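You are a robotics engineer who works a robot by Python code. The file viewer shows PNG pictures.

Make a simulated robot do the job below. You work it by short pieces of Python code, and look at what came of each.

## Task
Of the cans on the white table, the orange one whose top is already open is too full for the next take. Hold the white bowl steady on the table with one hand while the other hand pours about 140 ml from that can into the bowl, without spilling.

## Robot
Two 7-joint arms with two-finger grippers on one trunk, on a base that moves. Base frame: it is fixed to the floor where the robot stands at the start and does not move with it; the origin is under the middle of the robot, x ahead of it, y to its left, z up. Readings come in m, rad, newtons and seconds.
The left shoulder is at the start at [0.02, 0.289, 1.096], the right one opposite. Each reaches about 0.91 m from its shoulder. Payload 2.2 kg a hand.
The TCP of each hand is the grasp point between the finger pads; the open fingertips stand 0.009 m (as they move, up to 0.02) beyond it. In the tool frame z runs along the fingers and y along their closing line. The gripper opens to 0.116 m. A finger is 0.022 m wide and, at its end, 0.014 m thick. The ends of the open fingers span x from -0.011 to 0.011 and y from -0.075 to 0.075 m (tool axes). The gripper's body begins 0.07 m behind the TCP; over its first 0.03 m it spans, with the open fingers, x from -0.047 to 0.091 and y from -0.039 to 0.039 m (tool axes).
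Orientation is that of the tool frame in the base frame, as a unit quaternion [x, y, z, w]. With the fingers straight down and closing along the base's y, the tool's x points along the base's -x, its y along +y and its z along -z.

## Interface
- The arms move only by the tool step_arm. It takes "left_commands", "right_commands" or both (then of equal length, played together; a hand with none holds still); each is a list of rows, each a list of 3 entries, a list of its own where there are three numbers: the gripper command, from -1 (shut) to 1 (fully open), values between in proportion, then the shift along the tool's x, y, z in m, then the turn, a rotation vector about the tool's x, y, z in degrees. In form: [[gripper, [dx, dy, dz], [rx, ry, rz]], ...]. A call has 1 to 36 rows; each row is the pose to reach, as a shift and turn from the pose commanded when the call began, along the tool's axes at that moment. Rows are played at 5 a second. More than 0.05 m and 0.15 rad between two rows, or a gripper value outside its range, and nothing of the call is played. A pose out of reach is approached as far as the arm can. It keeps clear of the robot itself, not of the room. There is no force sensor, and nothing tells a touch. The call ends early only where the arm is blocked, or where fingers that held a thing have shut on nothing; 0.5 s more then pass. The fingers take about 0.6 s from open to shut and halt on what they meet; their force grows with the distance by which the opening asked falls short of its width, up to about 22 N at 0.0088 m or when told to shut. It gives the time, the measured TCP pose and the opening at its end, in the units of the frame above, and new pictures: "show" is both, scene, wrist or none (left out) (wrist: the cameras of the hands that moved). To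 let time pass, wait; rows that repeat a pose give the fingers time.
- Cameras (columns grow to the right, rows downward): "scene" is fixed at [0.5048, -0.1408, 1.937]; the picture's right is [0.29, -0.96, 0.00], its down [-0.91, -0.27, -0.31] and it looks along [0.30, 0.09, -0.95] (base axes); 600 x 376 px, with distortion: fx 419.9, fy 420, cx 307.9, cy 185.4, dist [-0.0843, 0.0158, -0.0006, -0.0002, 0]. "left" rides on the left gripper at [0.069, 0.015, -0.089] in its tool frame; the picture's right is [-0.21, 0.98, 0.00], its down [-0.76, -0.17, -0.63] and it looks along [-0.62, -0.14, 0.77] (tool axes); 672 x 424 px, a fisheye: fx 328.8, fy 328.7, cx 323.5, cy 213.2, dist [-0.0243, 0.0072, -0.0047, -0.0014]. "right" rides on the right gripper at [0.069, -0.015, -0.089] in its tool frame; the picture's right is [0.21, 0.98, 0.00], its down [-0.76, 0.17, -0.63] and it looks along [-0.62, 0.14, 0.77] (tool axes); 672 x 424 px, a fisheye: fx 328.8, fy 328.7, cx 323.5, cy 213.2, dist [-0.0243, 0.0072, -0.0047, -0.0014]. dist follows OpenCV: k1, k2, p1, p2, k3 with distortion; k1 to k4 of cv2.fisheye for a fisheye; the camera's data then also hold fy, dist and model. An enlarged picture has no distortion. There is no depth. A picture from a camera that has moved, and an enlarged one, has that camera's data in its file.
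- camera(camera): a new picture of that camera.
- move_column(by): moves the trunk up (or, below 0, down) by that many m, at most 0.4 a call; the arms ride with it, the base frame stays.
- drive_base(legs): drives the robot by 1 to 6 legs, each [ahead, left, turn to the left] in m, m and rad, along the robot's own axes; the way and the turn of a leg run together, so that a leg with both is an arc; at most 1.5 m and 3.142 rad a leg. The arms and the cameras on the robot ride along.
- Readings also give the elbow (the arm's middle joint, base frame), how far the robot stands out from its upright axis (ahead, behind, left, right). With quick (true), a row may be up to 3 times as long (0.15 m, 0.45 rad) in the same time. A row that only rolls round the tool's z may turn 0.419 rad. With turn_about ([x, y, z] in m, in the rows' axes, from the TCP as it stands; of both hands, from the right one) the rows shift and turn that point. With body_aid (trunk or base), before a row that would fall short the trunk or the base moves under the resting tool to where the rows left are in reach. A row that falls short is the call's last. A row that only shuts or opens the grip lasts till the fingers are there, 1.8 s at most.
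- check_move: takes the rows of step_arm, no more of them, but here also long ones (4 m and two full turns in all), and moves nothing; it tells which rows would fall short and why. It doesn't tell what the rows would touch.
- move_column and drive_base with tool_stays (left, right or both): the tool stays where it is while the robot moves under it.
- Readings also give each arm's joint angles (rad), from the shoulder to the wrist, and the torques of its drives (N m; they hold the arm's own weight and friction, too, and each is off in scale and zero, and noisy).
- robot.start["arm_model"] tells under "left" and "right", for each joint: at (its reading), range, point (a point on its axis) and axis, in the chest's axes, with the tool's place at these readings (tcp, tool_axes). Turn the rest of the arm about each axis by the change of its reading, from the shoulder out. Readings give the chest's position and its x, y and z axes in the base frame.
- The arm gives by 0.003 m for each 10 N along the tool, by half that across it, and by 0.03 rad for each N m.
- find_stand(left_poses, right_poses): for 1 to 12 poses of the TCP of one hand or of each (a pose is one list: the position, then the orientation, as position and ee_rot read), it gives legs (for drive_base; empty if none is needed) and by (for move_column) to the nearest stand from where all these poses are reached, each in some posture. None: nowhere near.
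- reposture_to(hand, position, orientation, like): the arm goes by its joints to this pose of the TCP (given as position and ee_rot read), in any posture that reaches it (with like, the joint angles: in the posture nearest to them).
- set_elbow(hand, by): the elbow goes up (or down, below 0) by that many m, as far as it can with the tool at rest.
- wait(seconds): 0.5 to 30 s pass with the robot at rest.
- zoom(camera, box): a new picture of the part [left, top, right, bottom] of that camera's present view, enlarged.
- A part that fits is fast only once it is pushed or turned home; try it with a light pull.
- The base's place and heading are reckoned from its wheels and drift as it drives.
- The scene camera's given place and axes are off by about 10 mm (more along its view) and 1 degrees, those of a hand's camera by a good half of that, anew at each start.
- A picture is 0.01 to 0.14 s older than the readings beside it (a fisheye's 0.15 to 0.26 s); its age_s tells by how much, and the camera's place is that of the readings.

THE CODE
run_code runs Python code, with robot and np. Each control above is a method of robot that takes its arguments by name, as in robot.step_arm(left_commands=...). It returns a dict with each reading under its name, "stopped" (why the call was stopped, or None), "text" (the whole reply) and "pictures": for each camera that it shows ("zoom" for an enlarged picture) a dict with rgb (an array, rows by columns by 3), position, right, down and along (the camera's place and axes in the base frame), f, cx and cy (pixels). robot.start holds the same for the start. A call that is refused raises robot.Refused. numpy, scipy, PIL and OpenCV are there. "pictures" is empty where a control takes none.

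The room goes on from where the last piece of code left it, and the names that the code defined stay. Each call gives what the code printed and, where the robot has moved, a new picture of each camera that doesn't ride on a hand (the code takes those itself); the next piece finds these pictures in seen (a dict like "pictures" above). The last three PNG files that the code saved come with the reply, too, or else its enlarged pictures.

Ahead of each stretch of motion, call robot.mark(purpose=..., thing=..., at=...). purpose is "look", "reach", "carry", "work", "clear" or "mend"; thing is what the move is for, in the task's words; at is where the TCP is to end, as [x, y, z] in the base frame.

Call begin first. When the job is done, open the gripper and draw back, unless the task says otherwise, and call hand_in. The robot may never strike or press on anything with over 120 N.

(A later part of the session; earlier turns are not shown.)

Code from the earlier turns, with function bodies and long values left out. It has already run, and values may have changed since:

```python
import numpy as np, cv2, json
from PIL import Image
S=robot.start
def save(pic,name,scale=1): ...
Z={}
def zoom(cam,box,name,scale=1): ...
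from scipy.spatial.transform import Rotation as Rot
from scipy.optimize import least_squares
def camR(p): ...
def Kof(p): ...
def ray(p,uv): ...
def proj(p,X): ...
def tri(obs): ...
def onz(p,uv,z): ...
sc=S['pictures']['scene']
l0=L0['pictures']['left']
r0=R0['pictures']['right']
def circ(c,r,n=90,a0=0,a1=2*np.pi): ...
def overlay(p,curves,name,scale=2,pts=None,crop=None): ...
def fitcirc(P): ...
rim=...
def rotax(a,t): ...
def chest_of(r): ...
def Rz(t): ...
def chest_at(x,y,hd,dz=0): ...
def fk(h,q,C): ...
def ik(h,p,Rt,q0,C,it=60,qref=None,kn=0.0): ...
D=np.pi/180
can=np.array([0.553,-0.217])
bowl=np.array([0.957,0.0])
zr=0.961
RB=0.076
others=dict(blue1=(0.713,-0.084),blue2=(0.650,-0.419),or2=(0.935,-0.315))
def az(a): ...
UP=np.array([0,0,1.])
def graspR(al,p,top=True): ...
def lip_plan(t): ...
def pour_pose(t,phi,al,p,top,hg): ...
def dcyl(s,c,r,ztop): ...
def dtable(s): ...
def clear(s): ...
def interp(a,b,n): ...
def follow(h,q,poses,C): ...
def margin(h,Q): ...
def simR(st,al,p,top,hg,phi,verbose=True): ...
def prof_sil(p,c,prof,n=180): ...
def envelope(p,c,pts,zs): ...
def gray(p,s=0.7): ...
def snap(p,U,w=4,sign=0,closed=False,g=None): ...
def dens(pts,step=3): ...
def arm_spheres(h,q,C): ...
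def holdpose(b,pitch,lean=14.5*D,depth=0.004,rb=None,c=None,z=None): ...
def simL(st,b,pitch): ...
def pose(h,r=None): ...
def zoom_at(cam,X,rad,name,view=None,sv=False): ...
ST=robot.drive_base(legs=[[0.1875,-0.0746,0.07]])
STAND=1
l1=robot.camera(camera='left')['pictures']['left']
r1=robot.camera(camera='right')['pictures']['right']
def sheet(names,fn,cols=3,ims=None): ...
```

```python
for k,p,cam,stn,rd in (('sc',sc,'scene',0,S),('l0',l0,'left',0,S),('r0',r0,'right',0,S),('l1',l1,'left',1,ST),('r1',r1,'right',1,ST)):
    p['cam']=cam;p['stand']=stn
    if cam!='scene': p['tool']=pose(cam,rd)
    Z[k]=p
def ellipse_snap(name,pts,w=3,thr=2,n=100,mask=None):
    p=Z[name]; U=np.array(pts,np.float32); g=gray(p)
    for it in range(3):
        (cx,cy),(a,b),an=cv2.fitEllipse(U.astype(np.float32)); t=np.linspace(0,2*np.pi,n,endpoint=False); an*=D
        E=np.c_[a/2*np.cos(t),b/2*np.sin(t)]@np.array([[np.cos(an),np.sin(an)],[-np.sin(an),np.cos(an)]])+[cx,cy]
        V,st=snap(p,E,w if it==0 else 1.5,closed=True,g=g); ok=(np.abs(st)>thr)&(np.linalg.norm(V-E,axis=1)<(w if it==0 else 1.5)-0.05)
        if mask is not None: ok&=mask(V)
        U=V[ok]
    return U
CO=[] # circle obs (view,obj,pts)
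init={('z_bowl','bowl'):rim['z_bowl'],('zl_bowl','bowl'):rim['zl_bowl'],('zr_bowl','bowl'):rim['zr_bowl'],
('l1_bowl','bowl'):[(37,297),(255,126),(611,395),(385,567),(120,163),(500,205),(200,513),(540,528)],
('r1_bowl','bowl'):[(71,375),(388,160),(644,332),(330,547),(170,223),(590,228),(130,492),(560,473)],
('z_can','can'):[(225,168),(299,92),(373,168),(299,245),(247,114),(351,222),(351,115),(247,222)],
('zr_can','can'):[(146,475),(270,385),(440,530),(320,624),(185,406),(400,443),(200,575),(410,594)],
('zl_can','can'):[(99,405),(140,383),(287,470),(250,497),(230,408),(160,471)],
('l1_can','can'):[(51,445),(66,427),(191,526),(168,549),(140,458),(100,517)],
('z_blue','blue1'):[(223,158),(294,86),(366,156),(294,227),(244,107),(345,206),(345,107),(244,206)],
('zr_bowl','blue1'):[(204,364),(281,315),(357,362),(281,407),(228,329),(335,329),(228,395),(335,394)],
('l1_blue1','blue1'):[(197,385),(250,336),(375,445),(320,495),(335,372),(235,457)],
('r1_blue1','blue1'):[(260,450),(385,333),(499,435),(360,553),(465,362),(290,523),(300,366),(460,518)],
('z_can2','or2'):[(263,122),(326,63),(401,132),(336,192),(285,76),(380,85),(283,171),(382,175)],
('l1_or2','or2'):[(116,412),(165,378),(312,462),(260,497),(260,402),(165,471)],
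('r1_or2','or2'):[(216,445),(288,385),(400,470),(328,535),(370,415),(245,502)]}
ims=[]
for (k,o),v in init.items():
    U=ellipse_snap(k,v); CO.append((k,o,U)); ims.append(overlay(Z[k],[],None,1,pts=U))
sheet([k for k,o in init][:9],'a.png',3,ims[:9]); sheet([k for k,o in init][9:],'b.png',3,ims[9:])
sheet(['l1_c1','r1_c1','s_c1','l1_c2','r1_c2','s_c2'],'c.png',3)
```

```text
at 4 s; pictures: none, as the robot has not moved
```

View /workdir/runs/start0/a.png

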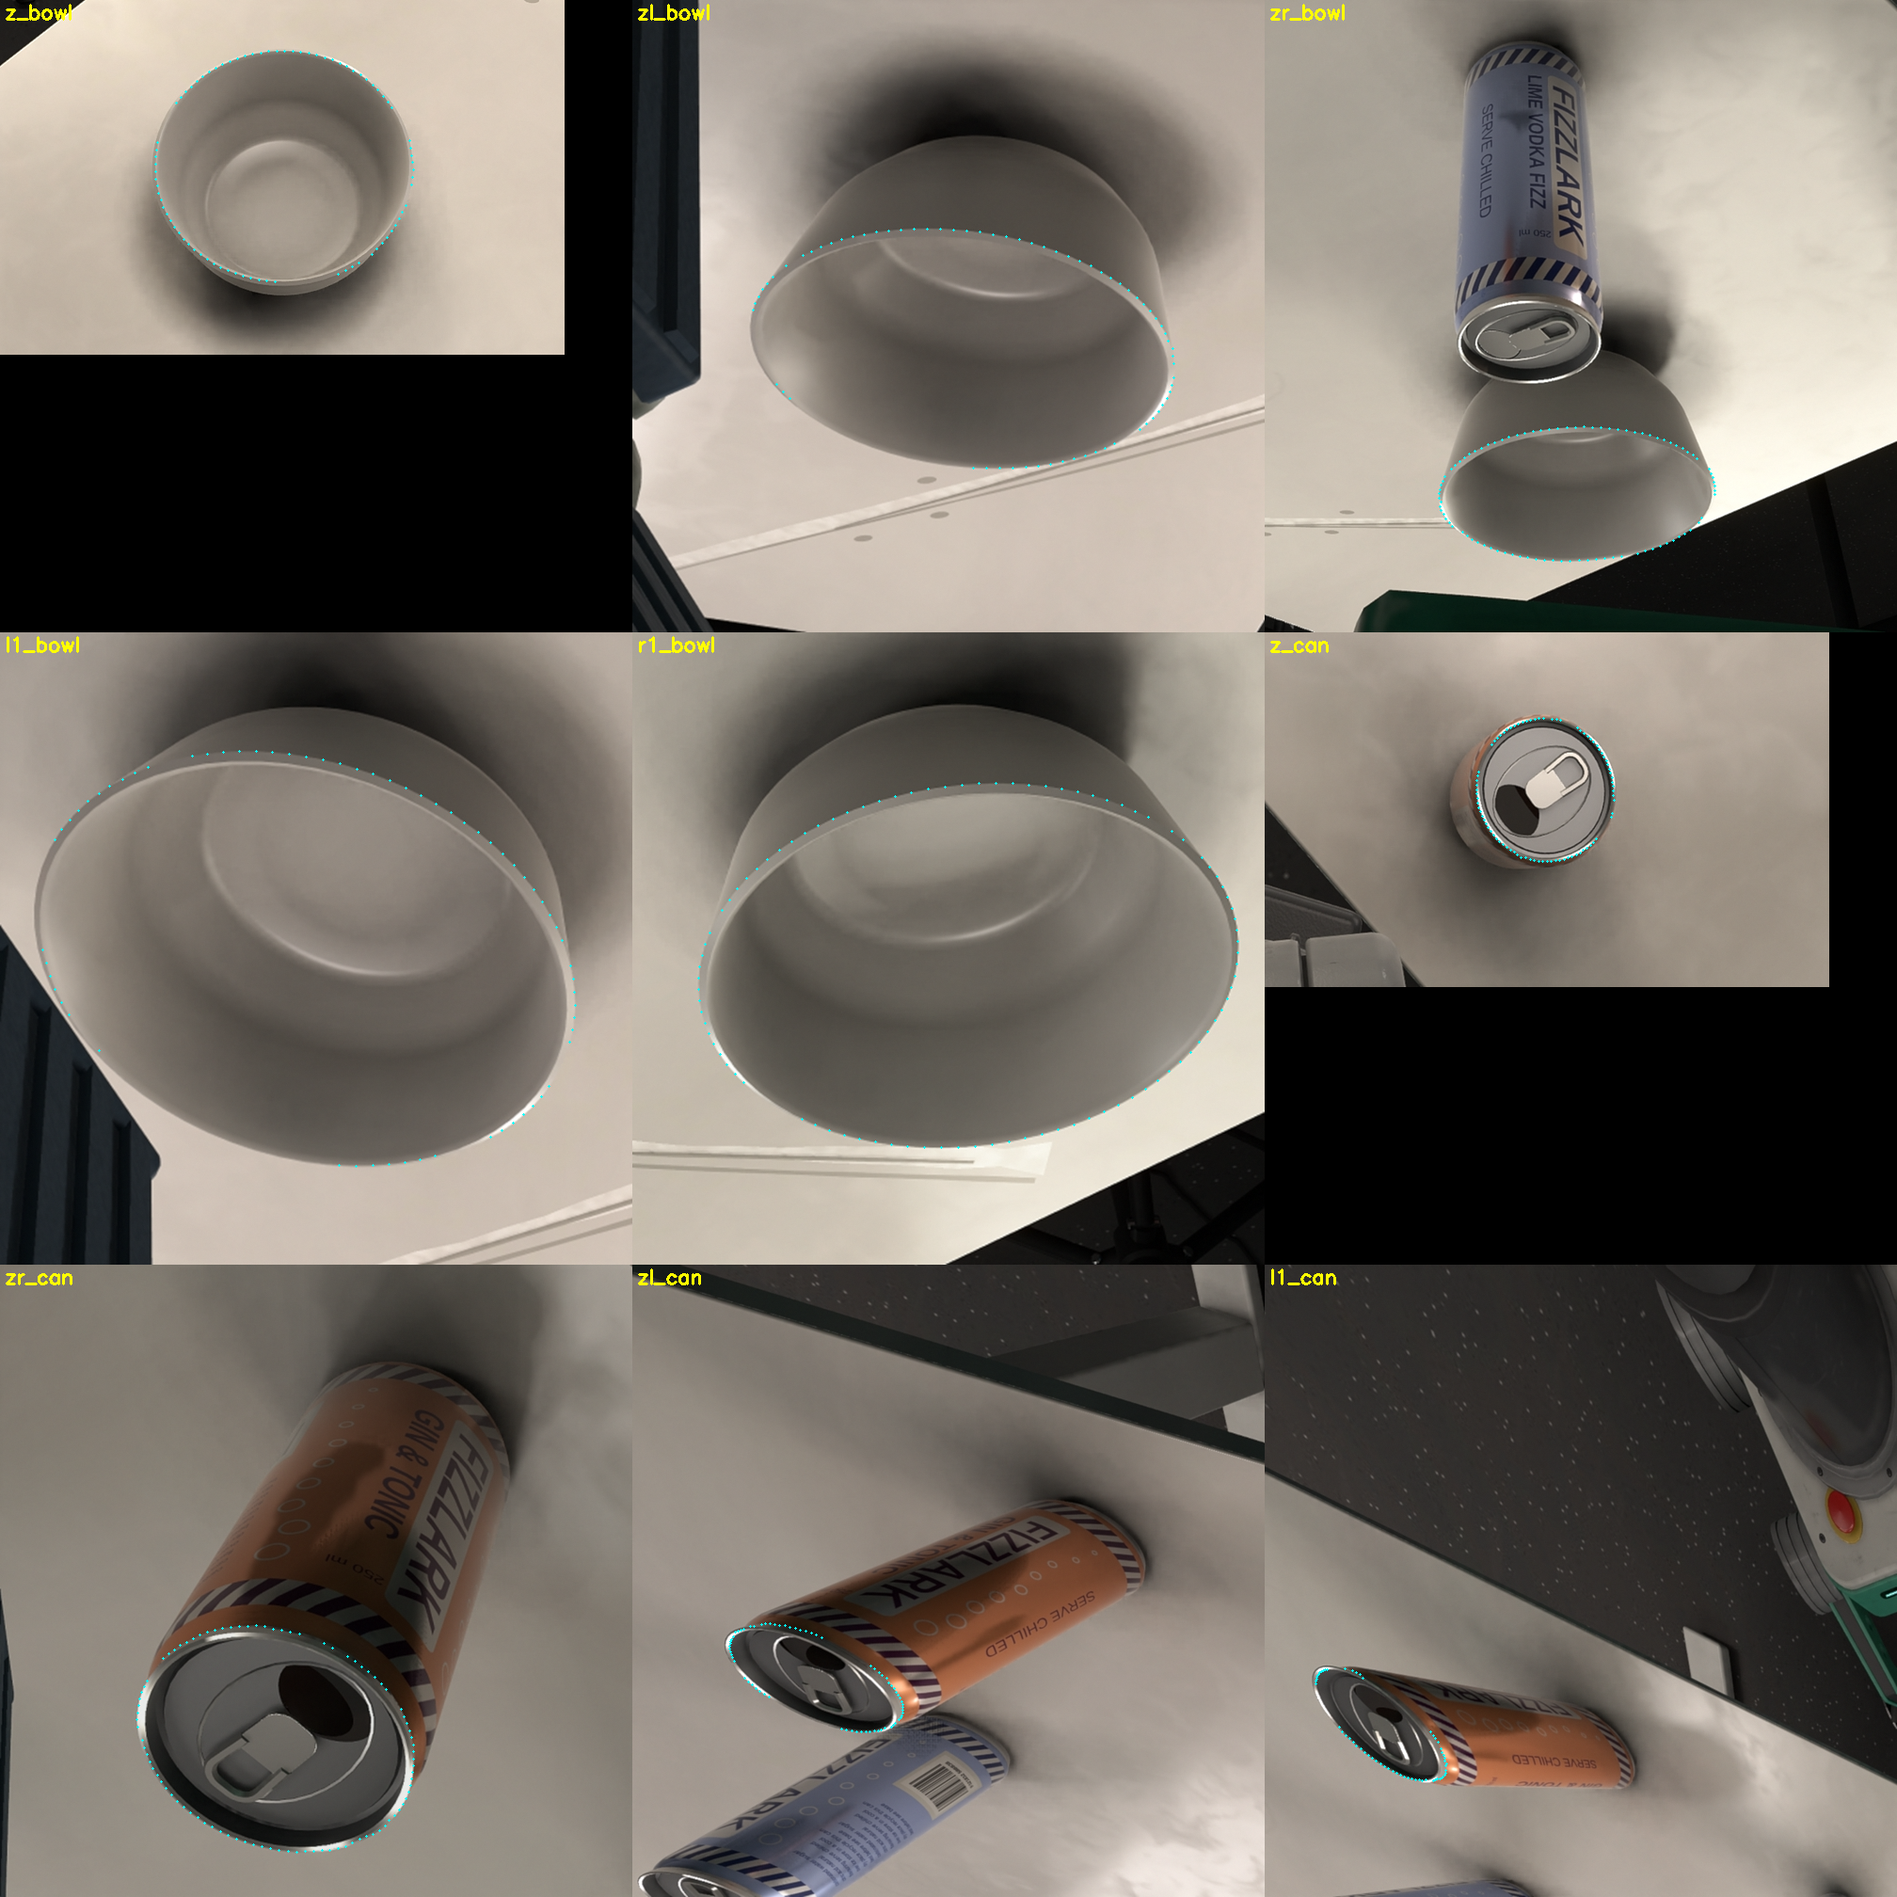

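View /workdir/runs/start0/c.png

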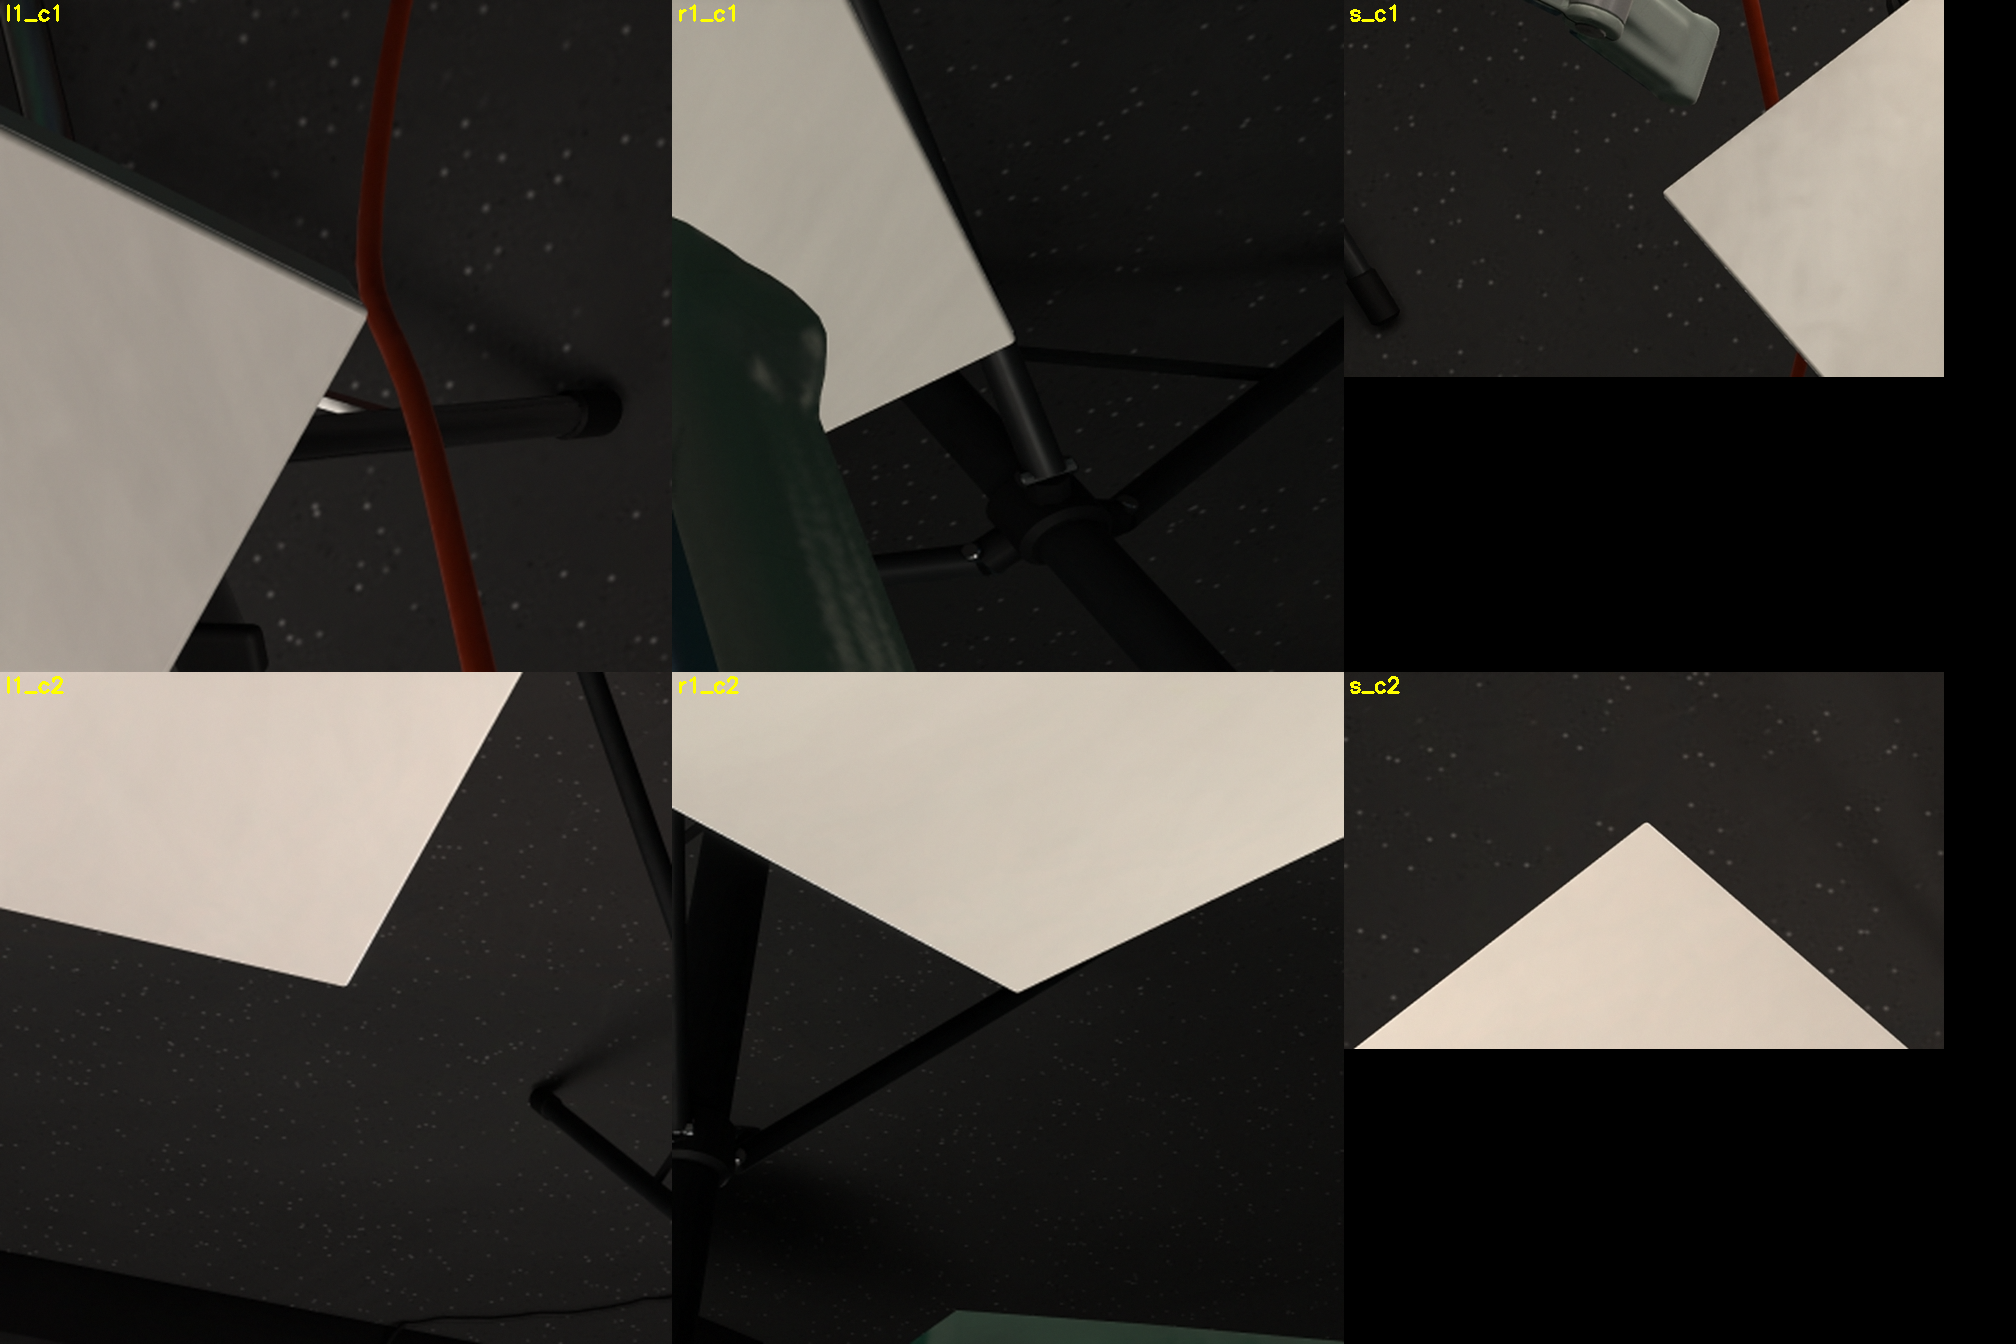

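```python
CO=[(k,o,(np.array(init[(k,o)],float) if k in('l1_can','zl_can') else U)) for k,o,U in CO]
PO=[('l1_dots','d1',(374,259)),('l1_dots','d2',(393,335)),('l1_dots','d3',(261,379.5)),
('r1_dots','d1',(430,286.5)),('r1_dots','d2',(380.5,351)),('r1_dots','d3',(209.5,350)),
('s_dots','d1',(261.5,213)),('s_dots','d2',(290.5,161)),('s_dots','d3',(388,161)),
('zl_bowl','d1',(313,510)),('zl_bowl','d2',(326,547)),('zl_bowl','d3',(245,572)),
('zr_bowl','d1',(87.5,544.5)),('zr_bowl','d2',(71,565.5)),
('l1_c1','c1',(369,312)),('r1_c1','c1',(343.5,341)),('s_c1','c1',(318.5,191.5)),
('l1_c2','c2',(346,314.5)),('r1_c2','c2',(345.5,320.5)),('s_c2','c2',(302.5,149.5)),
('l0','c1',(605/1.5,293/1.5))]
def gkey(p): return (p['cam'],)+tuple(np.round(p['position'],4))+tuple(np.round(p['along'],3))
PAR=dict(scene=np.zeros(6),left=np.zeros(6),right=np.zeros(6),odo=np.zeros(3),zt=np.array([0.897]),zc=np.array([1.032,0.0255]),bowl=np.array([0.957,0,0.961,0.076]),
 can=can.copy(),blue1=np.array(others['blue1']),or2=np.array(others['or2']),d1=np.array([1.143,-0.113]),d2=np.array([1.176,-0.12]),d3=np.array([1.19,-0.17]),c1=np.array([0.8,0.32]),c2=np.array([1.395,-0.045]))
SIG=dict(scene=np.r_[0.008,0.008,0.015,[0.7*D]*3],left=np.r_[[0.004]*3,[0.45*D]*3],right=np.r_[[0.004]*3,[0.45*D]*3],odo=np.array([0.004,0.004,0.005]))
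def corr(p,P=None):
    P=PAR if P is None else P
    if 'R0' not in p: p['R0']=camR(p); p['gk']=gkey(p)
    R=p['R0']; v=P[p['cam']]+P.get(p['gk'],0); pos=p['position']+R@v[:3]; R=R@Rot.from_rotvec(v[3:]).as_matrix()
    if p['stand']==0 and p['cam']!='scene':
        Ro=Rz(P['odo'][2]); pos=Ro@pos+np.r_[P['odo'][:2],0]; R=Ro@R
    return pos,R
def cp(p):
    p=Z[p] if isinstance(p,str) else p
    pos,R=corr(p); q=dict(p); q.update(position=pos,right=R[:,0],down=R[:,1],along=R[:,2]); return q
def circ_res(pos,d,c,r):
    t=(c[2]-pos[2])/d[:,2]; X=pos+d*t[:,None]; v=X[:,:2]-c[:2]; rr=np.linalg.norm(v,axis=1); n=np.c_[v/rr[:,None],np.zeros(len(v))]
    tg=np.c_[-n[:,1],n[:,0],n[:,2]]; m=np.cross(tg,d); m/=np.linalg.norm(m,axis=1)[:,None]
    return (rr-r)*np.abs((m*n).sum(1))
EXTRA=[]
def BA(verbose=True):
    global PAR
    co=[(Z[k],o,np.atleast_2d(ray(Z[k],U))@camR(Z[k]),k) for k,o,U in CO]; po=[(Z[k],o,ray(Z[k],u)@camR(Z[k]),k) for k,o,u in PO]
    for p,*_ in co+po:
        if p['cam']!='scene' and gkey(p) not in PAR: PAR[gkey(p)]=np.zeros(6); SIG[gkey(p)]=np.r_[[0.0007]*3,[0.12*D]*3]
    keys=list(PAR); sz=np.cumsum([0]+[len(PAR[k]) for k in keys])
    def un(x): return {k:x[sz[i]:sz[i+1]] for i,k in enumerate(keys)}
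    def res(x,rep=False):
        P=un(x); out=[P[k]/SIG[k] for k in SIG]
        for p,o,dc,k in co:
            pos,R=corr(p,P); d=dc@R.T
            e=circ_res(pos,d,P[o][:3],P[o][3]) if o=='bowl' else circ_res(pos,d,np.r_[P[o],P['zc'][0]],P['zc'][1])
            if rep: print(k,o,len(e),'%.2f'%(np.sqrt((e**2).mean())*1e3),end='; ')
            out.append(e/0.0003*np.sqrt(min(1,8/len(e))))
        for p,o,dc,k in po:
            pos,R=corr(p,P); e=np.cross(np.r_[P[o],P['zt']-(0.0005 if o[0]=='c' else 0)]-pos,R@dc)
            if rep: print(k,o,'%.2f'%(np.linalg.norm(e)*1e3),end='; ')
            out.append(e/(0.002 if k in('l0','r0') else 0.0008 if o[0]=='c' else 0.0003))
        for f in EXTRA: out.append(f(P))
        return np.concatenate(out)
    s=least_squares(res,np.concatenate([PAR[k] for k in keys]),x_scale=0.001)
    PAR=un(s.x); sd=un(np.sqrt(np.diag(np.linalg.pinv(s.jac.T@s.jac))))
    if verbose:
        res(s.x,True); print('\ncost',s.cost)
        for k in keys:
            if isinstance(k,str): print(k,PAR[k],sd[k])
            else: print(k[0],PAR[k])
BA()
```

```text
z_bowl bowl 81 0.94; zl_bowl bowl 71 0.30; zr_bowl bowl 89 0.33; l1_bowl bowl 66 0.34; r1_bowl bowl 93 0.47; z_can can 83 0.61; zr_can can 91 0.30; zl_can can 6 1.21; l1_can can 6 1.15; z_blue blue1 87 0.52; zr_bowl blue1 79 0.37; l1_blue1 blue1 59 0.79; r1_blue1 blue1 82 0.39; z_can2 or2 60 0.59; l1_or2 or2 82 1.01; r1_or2 or2 36 1.85; l1_dots d1 0.19; l1_dots d2 0.14; l1_dots d3 0.04; r1_dots d1 0.56; r1_dots d2 0.47; r1_dots d3 0.52; s_dots d1 0.46; s_dots d2 0.60; s_dots d3 0.63; zl_bowl d1 0.03; zl_bowl d2 0.15; zl_bowl d3 0.09; zr_bowl d1 0.19; zr_bowl d2 0.10; l1_c1 c1 0.95; r1_c1 c1 0.74; s_c1 c1 0.90; l1_c2 c2 0.46; r1_c2 c2 0.77; s_c2 c2 0.34; l0 c1 2.10; 
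cost 496.5654390537682
scene [-0.0218  0.0124  0.0366  0.0073  0.001   0.0114] [0.0032 0.0031 0.0051 0.002  0.0026 0.0046]
left [-0.0165 -0.0002  0.0023 -0.0047  0.0056  0.0029] [0.0031 0.0028 0.0029 0.0017 0.0034 0.0039]
right [ 0.0106  0.0098  0.0011  0.0007  0.0056 -0.0032] [0.003  0.0029 0.0029 0.0018 0.0034 0.0039]
odo [ 0.0092 -0.0018 -0.001 ] [0.0015 0.0015 0.0018]
zt [0.9289] [0.0043]
zc [1.0543 0.0236] [0.0035 0.0002]
bowl [0.9265 0.0043 0.9923 0.0702] [0.0036 0.0032 0.0039 0.0005]
can [ 0.5556 -0.1966] [0.003  0.0032]
blue1 [ 0.7015 -0.0729] [0.0029 0.0029]
or2 [ 0.9066 -0.2893] [0.0038 0.0039]
d1 [ 1.1018 -0.0998] [0.0047 0.0038]
d2 [ 1.1317 -0.1064] [0.0049 0.0039]
d3 [ 1.1441 -0.1496] [0.005 0.004]
c1 [0.7859 0.3075] [0.0034 0.0037]
c2 [ 1.34   -0.0359] [0.0063 0.0045]
left [-0.0006  0.001  -0.0016  0.0002 -0.0001 -0.001 ]
right [ 0.0003  0.0006  0.0004 -0.003   0.0007  0.0031]
left [ 0.0001 -0.001   0.0016 -0.0005  0.0005  0.0012]
right [ 0.     -0.0003 -0.0004  0.003  -0.0003 -0.0033]
at 4 s; pictures: none, as the robot has not moved
```

```python
PAR=dict(scene=np.zeros(6),left=np.zeros(6),right=np.zeros(6),odo=np.zeros(3),zt=np.array([0.897]),zc=np.array([1.032,0.0245]),tube=np.array([0.001,0.001]),bowl=np.array([0.957,0,0.961,0.076]),
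 can=can.copy(),blue1=np.array(others['blue1']),or2=np.array(others['or2']),d1=np.array([1.143,-0.113]),d2=np.array([1.176,-0.12]),d3=np.array([1.19,-0.17]),c1=np.array([0.8,0.32]),c2=np.array([1.395,-0.045]))
SIG={k:v for k,v in SIG.items() if isinstance(k,str)}
NOM={k:v.copy() for k,v in PAR.items()}
def cen(P,o): return P[o][:3] if o.startswith('bowl') else np.r_[P[o],P['zc'][0]] if o in('can','blue1','or2','blue2') else np.r_[P[o],P['zt']] if len(P[o])==2 else P[o]
def BA(verbose=True):
    global PAR
    dist=lambda k,o: np.linalg.norm(cen(NOM,o)-Z[k]['position'])
    co=[(Z[k],o,np.atleast_2d(ray(Z[k],U))@camR(Z[k]),k,dist(k,o)) for k,o,U in CO]; po=[(Z[k],o,ray(Z[k],u)@camR(Z[k]),k,dist(k,o)) for k,o,u in PO]
    for p,*_ in co+po:
        if p['cam']!='scene' and gkey(p) not in PAR: PAR[gkey(p)]=np.zeros(6); SIG[gkey(p)]=np.r_[[0.0007]*3,[0.12*D]*3]
    keys=list(PAR); sz=np.cumsum([0]+[len(PAR[k]) for k in keys])
    def un(x): return {k:x[sz[i]:sz[i+1]] for i,k in enumerate(keys)}
    def res(x,rep=False):
        P=un(x); out=[P[k]/SIG[k] for k in SIG]
        for p,o,dc,k,d0 in co:
            pos,R=corr(p,P); d=dc@R.T; c=cen(P,o); b=o.startswith('bowl')
            e=(circ_res(pos,d,c,P[o][3] if b else P['zc'][1])-P['tube'][int(b)])*d0/np.linalg.norm(c-pos)
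            if rep: print(k,o,len(e),'%.2f'%(np.sqrt((e**2).mean())*1e3),end='; ')
            out.append(e/(0.0004 if b else 0.0005)*np.sqrt(min(1,6/len(e))))
        for p,o,dc,k,d0 in po:
            pos,R=corr(p,P); v=cen(P,o)-pos; e=np.cross(v,R@dc)*d0/np.linalg.norm(v)
            if rep: print(k,o,'%.2f'%(np.linalg.norm(e)*1e3),end='; ')
            out.append(e/(0.002 if k in('l0','r0') else 0.001 if o[0]=='c' else 0.0003))
        for f in EXTRA: out.append(f(P))
        return np.concatenate(out)
    s=least_squares(res,np.concatenate([PAR[k] for k in keys]),x_scale=0.001)
    PAR=un(s.x); sd=un(np.sqrt(np.diag(np.linalg.pinv(s.jac.T@s.jac))))
    if verbose:
        res(s.x,True); print('\ncost',s.cost)
        for k in keys:
            if isinstance(k,str): 
                if k[0]!='d': print(k,PAR[k],sd[k])
            else: print(k[0],PAR[k])
BA()
```

```text
z_bowl bowl 81 0.96; zl_bowl bowl 71 0.29; zr_bowl bowl 89 0.32; l1_bowl bowl 66 0.36; r1_bowl bowl 93 0.51; z_can can 83 0.38; zr_can can 91 0.48; zl_can can 6 0.38; l1_can can 6 0.70; z_blue blue1 87 0.25; zr_bowl blue1 79 1.01; l1_blue1 blue1 59 0.56; r1_blue1 blue1 82 0.54; z_can2 or2 60 0.77; l1_or2 or2 82 0.30; r1_or2 or2 36 1.95; l1_dots d1 0.08; l1_dots d2 0.08; l1_dots d3 0.08; r1_dots d1 0.32; r1_dots d2 0.20; r1_dots d3 0.27; s_dots d1 0.28; s_dots d2 0.40; s_dots d3 0.38; zl_bowl d1 0.08; zl_bowl d2 0.12; zl_bowl d3 0.14; zr_bowl d1 0.06; zr_bowl d2 0.04; l1_c1 c1 0.86; r1_c1 c1 0.82; s_c1 c1 0.80; l1_c2 c2 0.33; r1_c2 c2 0.61; s_c2 c2 0.10; l0 c1 2.24; 
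cost 129.0828757419711
scene [-0.0165  0.0089  0.0037  0.0047  0.001   0.0116] [0.0036 0.0034 0.0055 0.0027 0.0032 0.0046]
left [-0.0043 -0.0006  0.0027 -0.0043  0.0039  0.0021] [0.0032 0.0029 0.0029 0.0019 0.0035 0.004 ]
right [ 0.0004  0.0043 -0.0009  0.0016  0.0059 -0.0042] [0.0031 0.0029 0.0029 0.0022 0.0036 0.0039]
odo [-0.0009  0.001  -0.0019] [0.0017 0.0016 0.0018]
zt [0.9059] [0.0047]
zc [1.0379 0.0211] [0.0037 0.0004]
tube [0.0034 0.0009] [0.0003 0.0004]
bowl [0.943  0.0037 0.9726 0.0731] [0.0038 0.0033 0.0042 0.0008]
can [ 0.5516 -0.2088] [0.0031 0.0034]
blue1 [ 0.7057 -0.0778] [0.0029 0.0029]
or2 [ 0.9223 -0.3064] [0.004  0.0041]
c1 [0.7942 0.3232] [0.0036 0.0039]
c2 [ 1.3778 -0.0388] [0.007  0.0047]
left [-0.0002  0.     -0.0002  0.0003 -0.     -0.0008]
right [ 0.0002 -0.0004  0.0008 -0.0016  0.0002  0.0021]
left [ 0.0001 -0.      0.0003 -0.0006  0.0003  0.0009]
right [-0.0002  0.0005 -0.0008  0.0017  0.0002 -0.0024]
at 4 s; pictures: none, as the robot has not moved
```

```python
zt=0.902; can=np.array([0.552,-0.211]); bowl=np.array([0.948,0.003]); zr=0.968; RB=0.075; CANH=0.134
others=dict(blue1=(0.708,-0.079),blue2=(0.647,-0.412),or2=(0.927,-0.309))
# direction of the opening
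for k,a,b in (('z_can',(268,188),(333,137)),('zr_can',(346,465),(243,556))):
    X=onz(cp(k),[a,b],1.034); v=X[0]-X[1]; print(k,np.arctan2(v[1],v[0])/D)
def sm(u): u=np.clip(u,0,1); return u*u*(3-2*u)
def trap(u,a=0.25):
    u=np.clip(u,0,1); v=1/(1-a)
    f=lambda s: v*(s/2-a/(2*np.pi)*np.sin(np.pi*s/a))
    return f(u) if u<a else 1-f(1-u) if u>1-a else v*(u-a/2)
def slerp(A,B,u): return Rot.from_rotvec(Rot.from_matrix(B@A.T).as_rotvec()*u).as_matrix()@A
def rows(h,poses,grip,base=None):
    p0,R0=pose(h) if base is None else base; g=np.broadcast_to(grip,len(poses))
    return [[float(g[i]),(R0.T@(p-p0)).tolist(),np.degrees(Rot.from_matrix(R0.T@R).as_rotvec()).tolist()] for i,(p,R) in enumerate(poses)]
def steps(h,poses):
    P=[pose(h)]+list(poses); return max(np.linalg.norm(b[0]-a[0]) for a,b in zip(P,P[1:])).round(3),round(max(Rot.from_matrix(b[1]@a[1].T).magnitude() for a,b in zip(P,P[1:])),3)
def gw(w): return 2*w/0.116-1
def handpts(ps,w):
    p,R=ps; L=[(x,s*y,z) for x in(-.011,.011) for s in(-1,1) for y in(w/2,w/2+.017) for z in(.015,-.01,-.035)]
    L+=[(x,y,z) for x in np.linspace(-.047,.091,7) for y in(-.039,0,.039) for z in(-.07,-.1)]
    return np.c_[p+np.array(L)@R.T,np.zeros(len(L))]
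AL=77*D; PI_=18*D; HG=0.062
Rg=graspR(AL,PI_); preR=(np.r_[can,zt+HG]-az(AL)*0.06+UP*0.07,Rg)
gL=holdpose(88*D,40*D); preL=(gL[0]-gL[1][:,2]*0.075,gL[1])
N=22; aR=pose('right'); aL=pose('left'); PR=[];PL=[]
for u in np.linspace(0,1,N+1)[1:]:
    s=trap(u); h=1-(1-s)**1.5; v=s**1.3
    PR.append((aR[0]+(preR[0]-aR[0])*np.array([h,h,v]),slerp(aR[1],preR[1],trap(u,0.22))))
    PL.append((aL[0]+(preL[0]-aL[0])*s,slerp(aL[1],preL[1],s)))
gl=[1+(gw(0.04)-1)*sm(u*1.2) for u in np.linspace(0,1,N+1)[1:]]
print(steps('right',PR),steps('left',PL))
C=chest_of(ST)
Q,E=follow('right',np.array(ST['right_joint angles']),PR,C); print(E.max(),Q[-1],margin('right',Q))
print(min(dcyl(handpts(p,0.116),can,0.028,1.04) for p in PR),[ {k:round(v,3) for k,v in clear(arm_spheres('right',q,C)).items()} for q in Q[-1:]])
Q,E=follow('left',np.array(ST['left_joint angles']),PL+[gL],C); print(E.max(),Q[-1],margin('left',Q))
print(robot.check_move(left_commands=rows('left',PL,gl),right_commands=rows('right',PR,1))['text'])
gR=(np.r_[can,zt+HG],Rg)
whole=PR[1::2]+[gR,(gR[0]+UP*0.08,Rg)]+[(np.array([0.75,-0.2,1.06]),Rz(-25*D)@Rg)]+[pour_pose(t*D,ph*D,AL,PI_,True,HG) for t,ph in((20,100),(35,104),(50,108),(70,110),(90,110),(100,110))]
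print(robot.check_move(right_commands=rows('right',whole,1),left_commands=rows('left',PL[1::2]+[gL]*9,0))['text'])
```

```text
z_can 142.26937956001626
zr_can 143.71979944324715
(np.float64(0.016), 0.125) (np.float64(0.022), 0.045)
0.00014455851953381997 [ 2.7244  1.0425 -0.123   2.4473  0.871  -0.4831  0.4401] [0.0721 0.349  2.2119 0.066  1.9913 0.7262 2.3508]
0.0417188838440274 [{'blue1': np.float64(0.196), 'blue2': np.float64(0.072), 'or2': np.float64(0.312), 'table': np.float64(0.104), 'glass': np.float64(0.291), 'cube': np.float64(0.269)}]
0.00013545134497197416 [ 1.9707 -0.1507  0.2002  1.0199  0.1039 -0.2295  0.066 ] [0.3041 0.2507 2.3278 0.985  2.757  0.4775 2.9027]
every row is in reach
every row is in reach
at 4 s; pictures: scene
```

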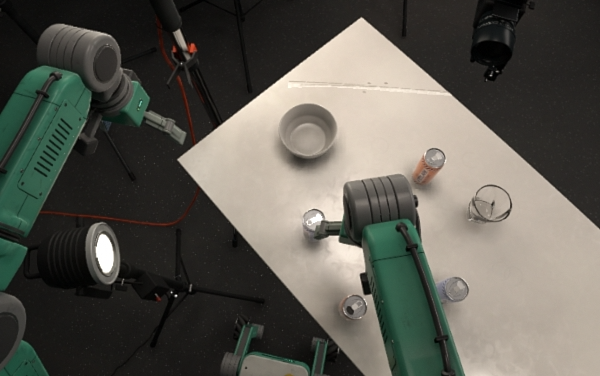

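```python
LOG=[]
def go(**kw):
    global ST
    ST=robot.step_arm(**kw); LOG.append(ST); print(ST['text']); return ST
def look(n,sv=1.5):
    for c in('left','right','scene'):
        p=robot.camera(camera=c)['pictures'][c]; p['cam']=c;p['stand']=STAND
        if c!='scene': p['tool']=pose(c)
        Z[c[0]+str(n)]=p
        if sv: save(p,f'{c[0]}{n}.png',sv)
robot.mark(purpose='reach',thing='the open orange can (right hand) and the white bowl (left hand)',at=gR[0].round(3).tolist())
go(left_commands=rows('left',PL,gl),right_commands=rows('right',PR,1))
print(preR[0],preL[0],Rot.from_matrix(pose('right')[1]@preR[1].T).as_rotvec(),Rot.from_matrix(pose('left')[1]@preL[1].T).as_rotvec())
look(2)
```

```text
t: 9.4
left_position: [0.9019, 0.0906, 1.0212]
left_ee_rot: [-0.027, 0.932, -0.125, 0.339]
left_width: 0.0375
left_joint angles: [2.222, -0.084, 0.243, 1.365, 0.098, -0.136, 0.058]
left_joint torques: [24.12, 1.46, 2.72, -7.16, -0.24, 0.64, 0.08]
left_elbow: [0.493, 0.2084, 1.3724]
right_position: [0.5378, -0.2694, 1.035]
right_ee_rot: [0.632, 0.503, 0.463, -0.365]
right_width: 0.1144
right_joint angles: [2.744, 1.051, -0.127, 2.464, 0.876, -0.468, 0.429]
right_joint torques: [9.83, -9.87, 6.21, 0.87, 0.3, -0.94, -0.18]
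right_elbow: [0.3457, -0.6653, 1.3255]
left joints allow a turn about the tool's z of: [4.189, -2.793]
right joints allow a turn about the tool's z of: [2.967, -5.411]
trunk travel left (down, up): [-0.319, 0.171]
robot x, y, heading: [0.1861, -0.0656, 0.066]
stands out: [0.748, 0.31, 0.348, 0.694]
chest position: [0.191, -0.0683, 1.1739]
chest axes: [[0.9977, 0.068, -0.0036], [-0.068, 0.9977, 0.0023], [0.0038, -0.0021, 1.0]]
[ 0.5385 -0.2695  1.034 ] [0.9029 0.0915 1.0198] [ 0.0033 -0.0053 -0.0027] [-0.0011 -0.004   0.0004]
at 9 s; pictures: scene, l2.png, r2.png, s2.png
```

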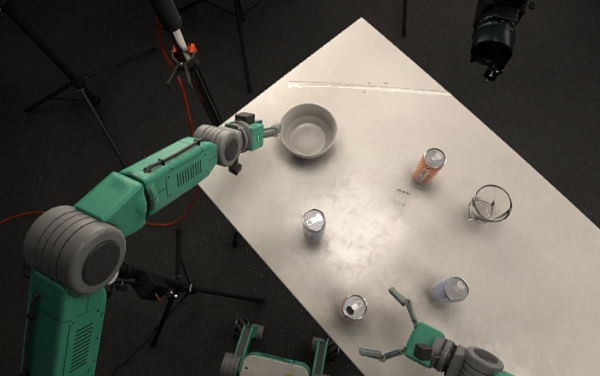

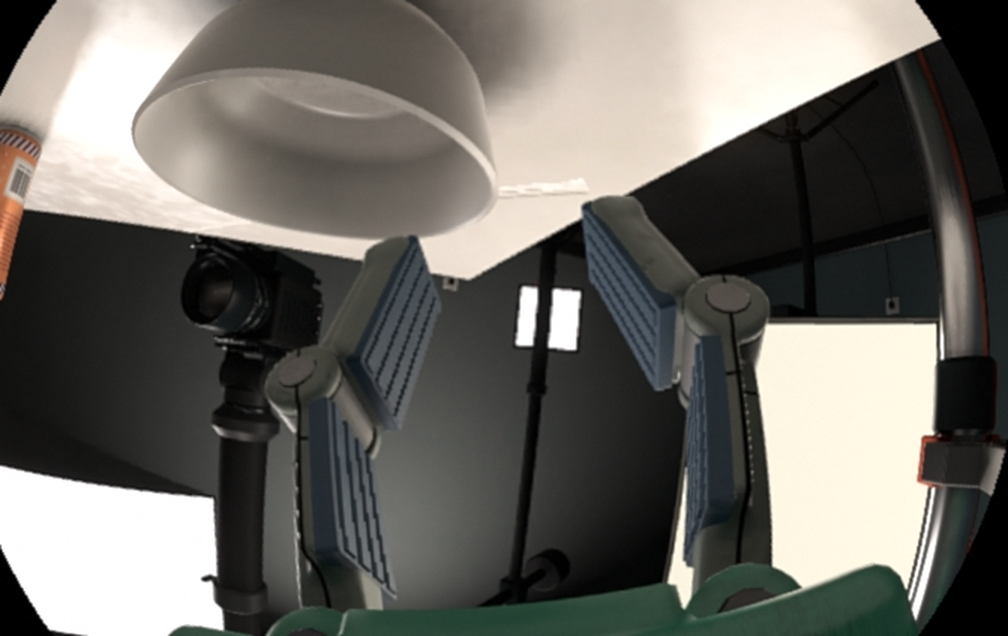

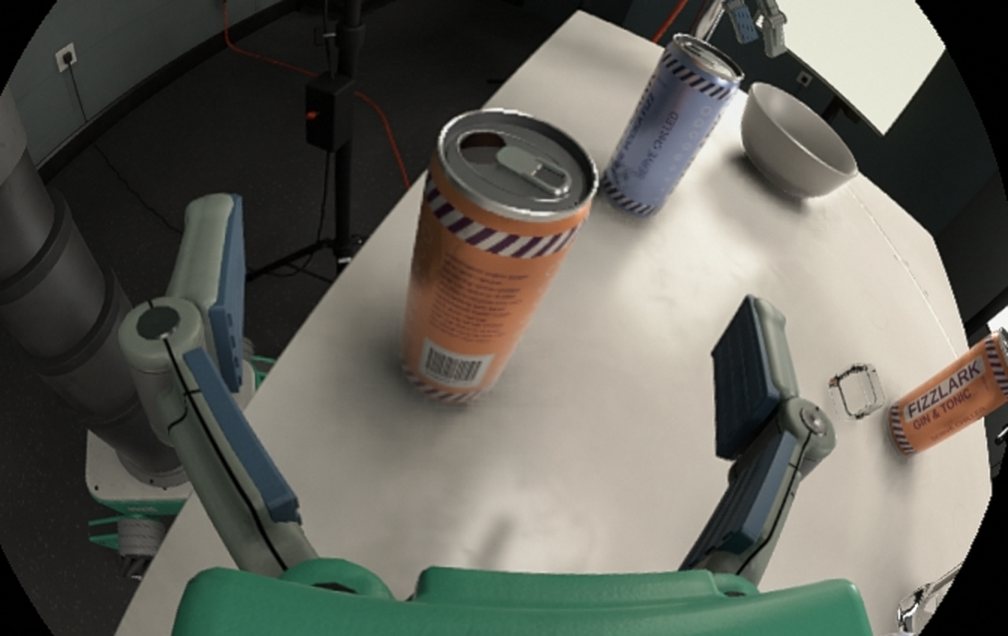

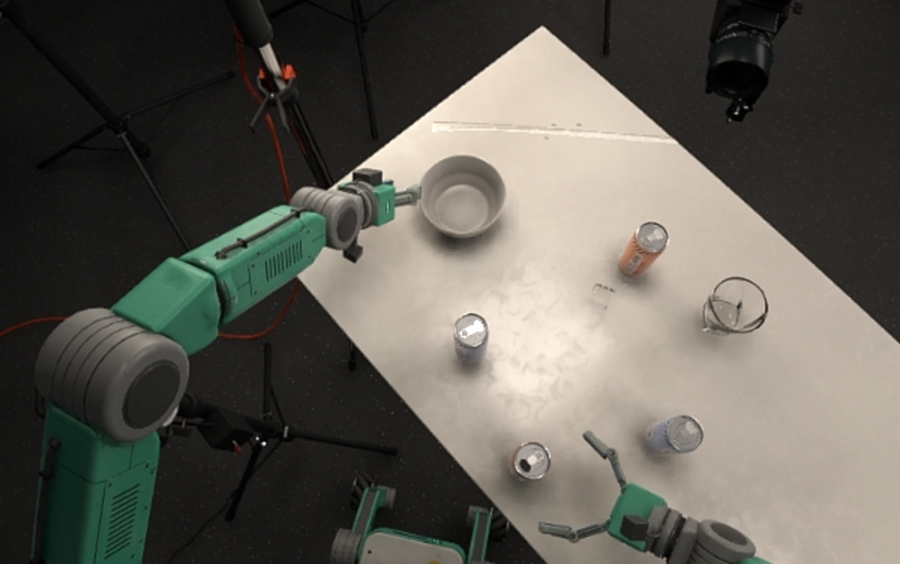

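```python
l2,r2,s2=Z['l2'],Z['r2'],Z['s2']
def zoomb(cam,box,name):
    z=robot.zoom(camera=cam,box=[int(v) for v in box])['pictures']['zoom']; z['cam']=cam; z['stand']=STAND
    if cam!='scene': z['tool']=pose(cam)
    Z[name]=z; return z
zoomb('left',[85,0,335,165],'l2_bowl'); zoomb('right',[280,60,410,160],'r2_can'); zoomb('right',[485,45,580,140],'r2_bowl')
zoomb('right',[435,10,505,65],'r2_blue1'); zoomb('right',[590,155,640,215],'r2_dots'); zoomb('right',[360,0,420,40],'r2_c1')
zoomb('right',[255,65,410,280],'r2_canall'); zoomb('left',[280,160,345,205],'l2_c2')
zoomb('scene',[350,282,440,368],'s2_hand'); zoomb('scene',[235,100,340,165],'s2_bowl')
zoomb('right',[70,120,210,275],'r2_f1'); zoomb('right',[460,190,570,315],'r2_f2')
zoomb('left',[170,150,300,295],'l2_f1'); zoomb('left',[380,125,520,265],'l2_f2')
sheet(['l2_bowl','r2_can','r2_bowl','r2_blue1'],'a2.png',2)
sheet(['r2_dots','r2_c1','r2_canall','l2_c2'],'b2.png',2)
sheet(['r2_f1','r2_f2','l2_f1','l2_f2'],'c2.png',2)
```

```text
at 9 s; pictures: a2.png, b2.png, c2.png
```

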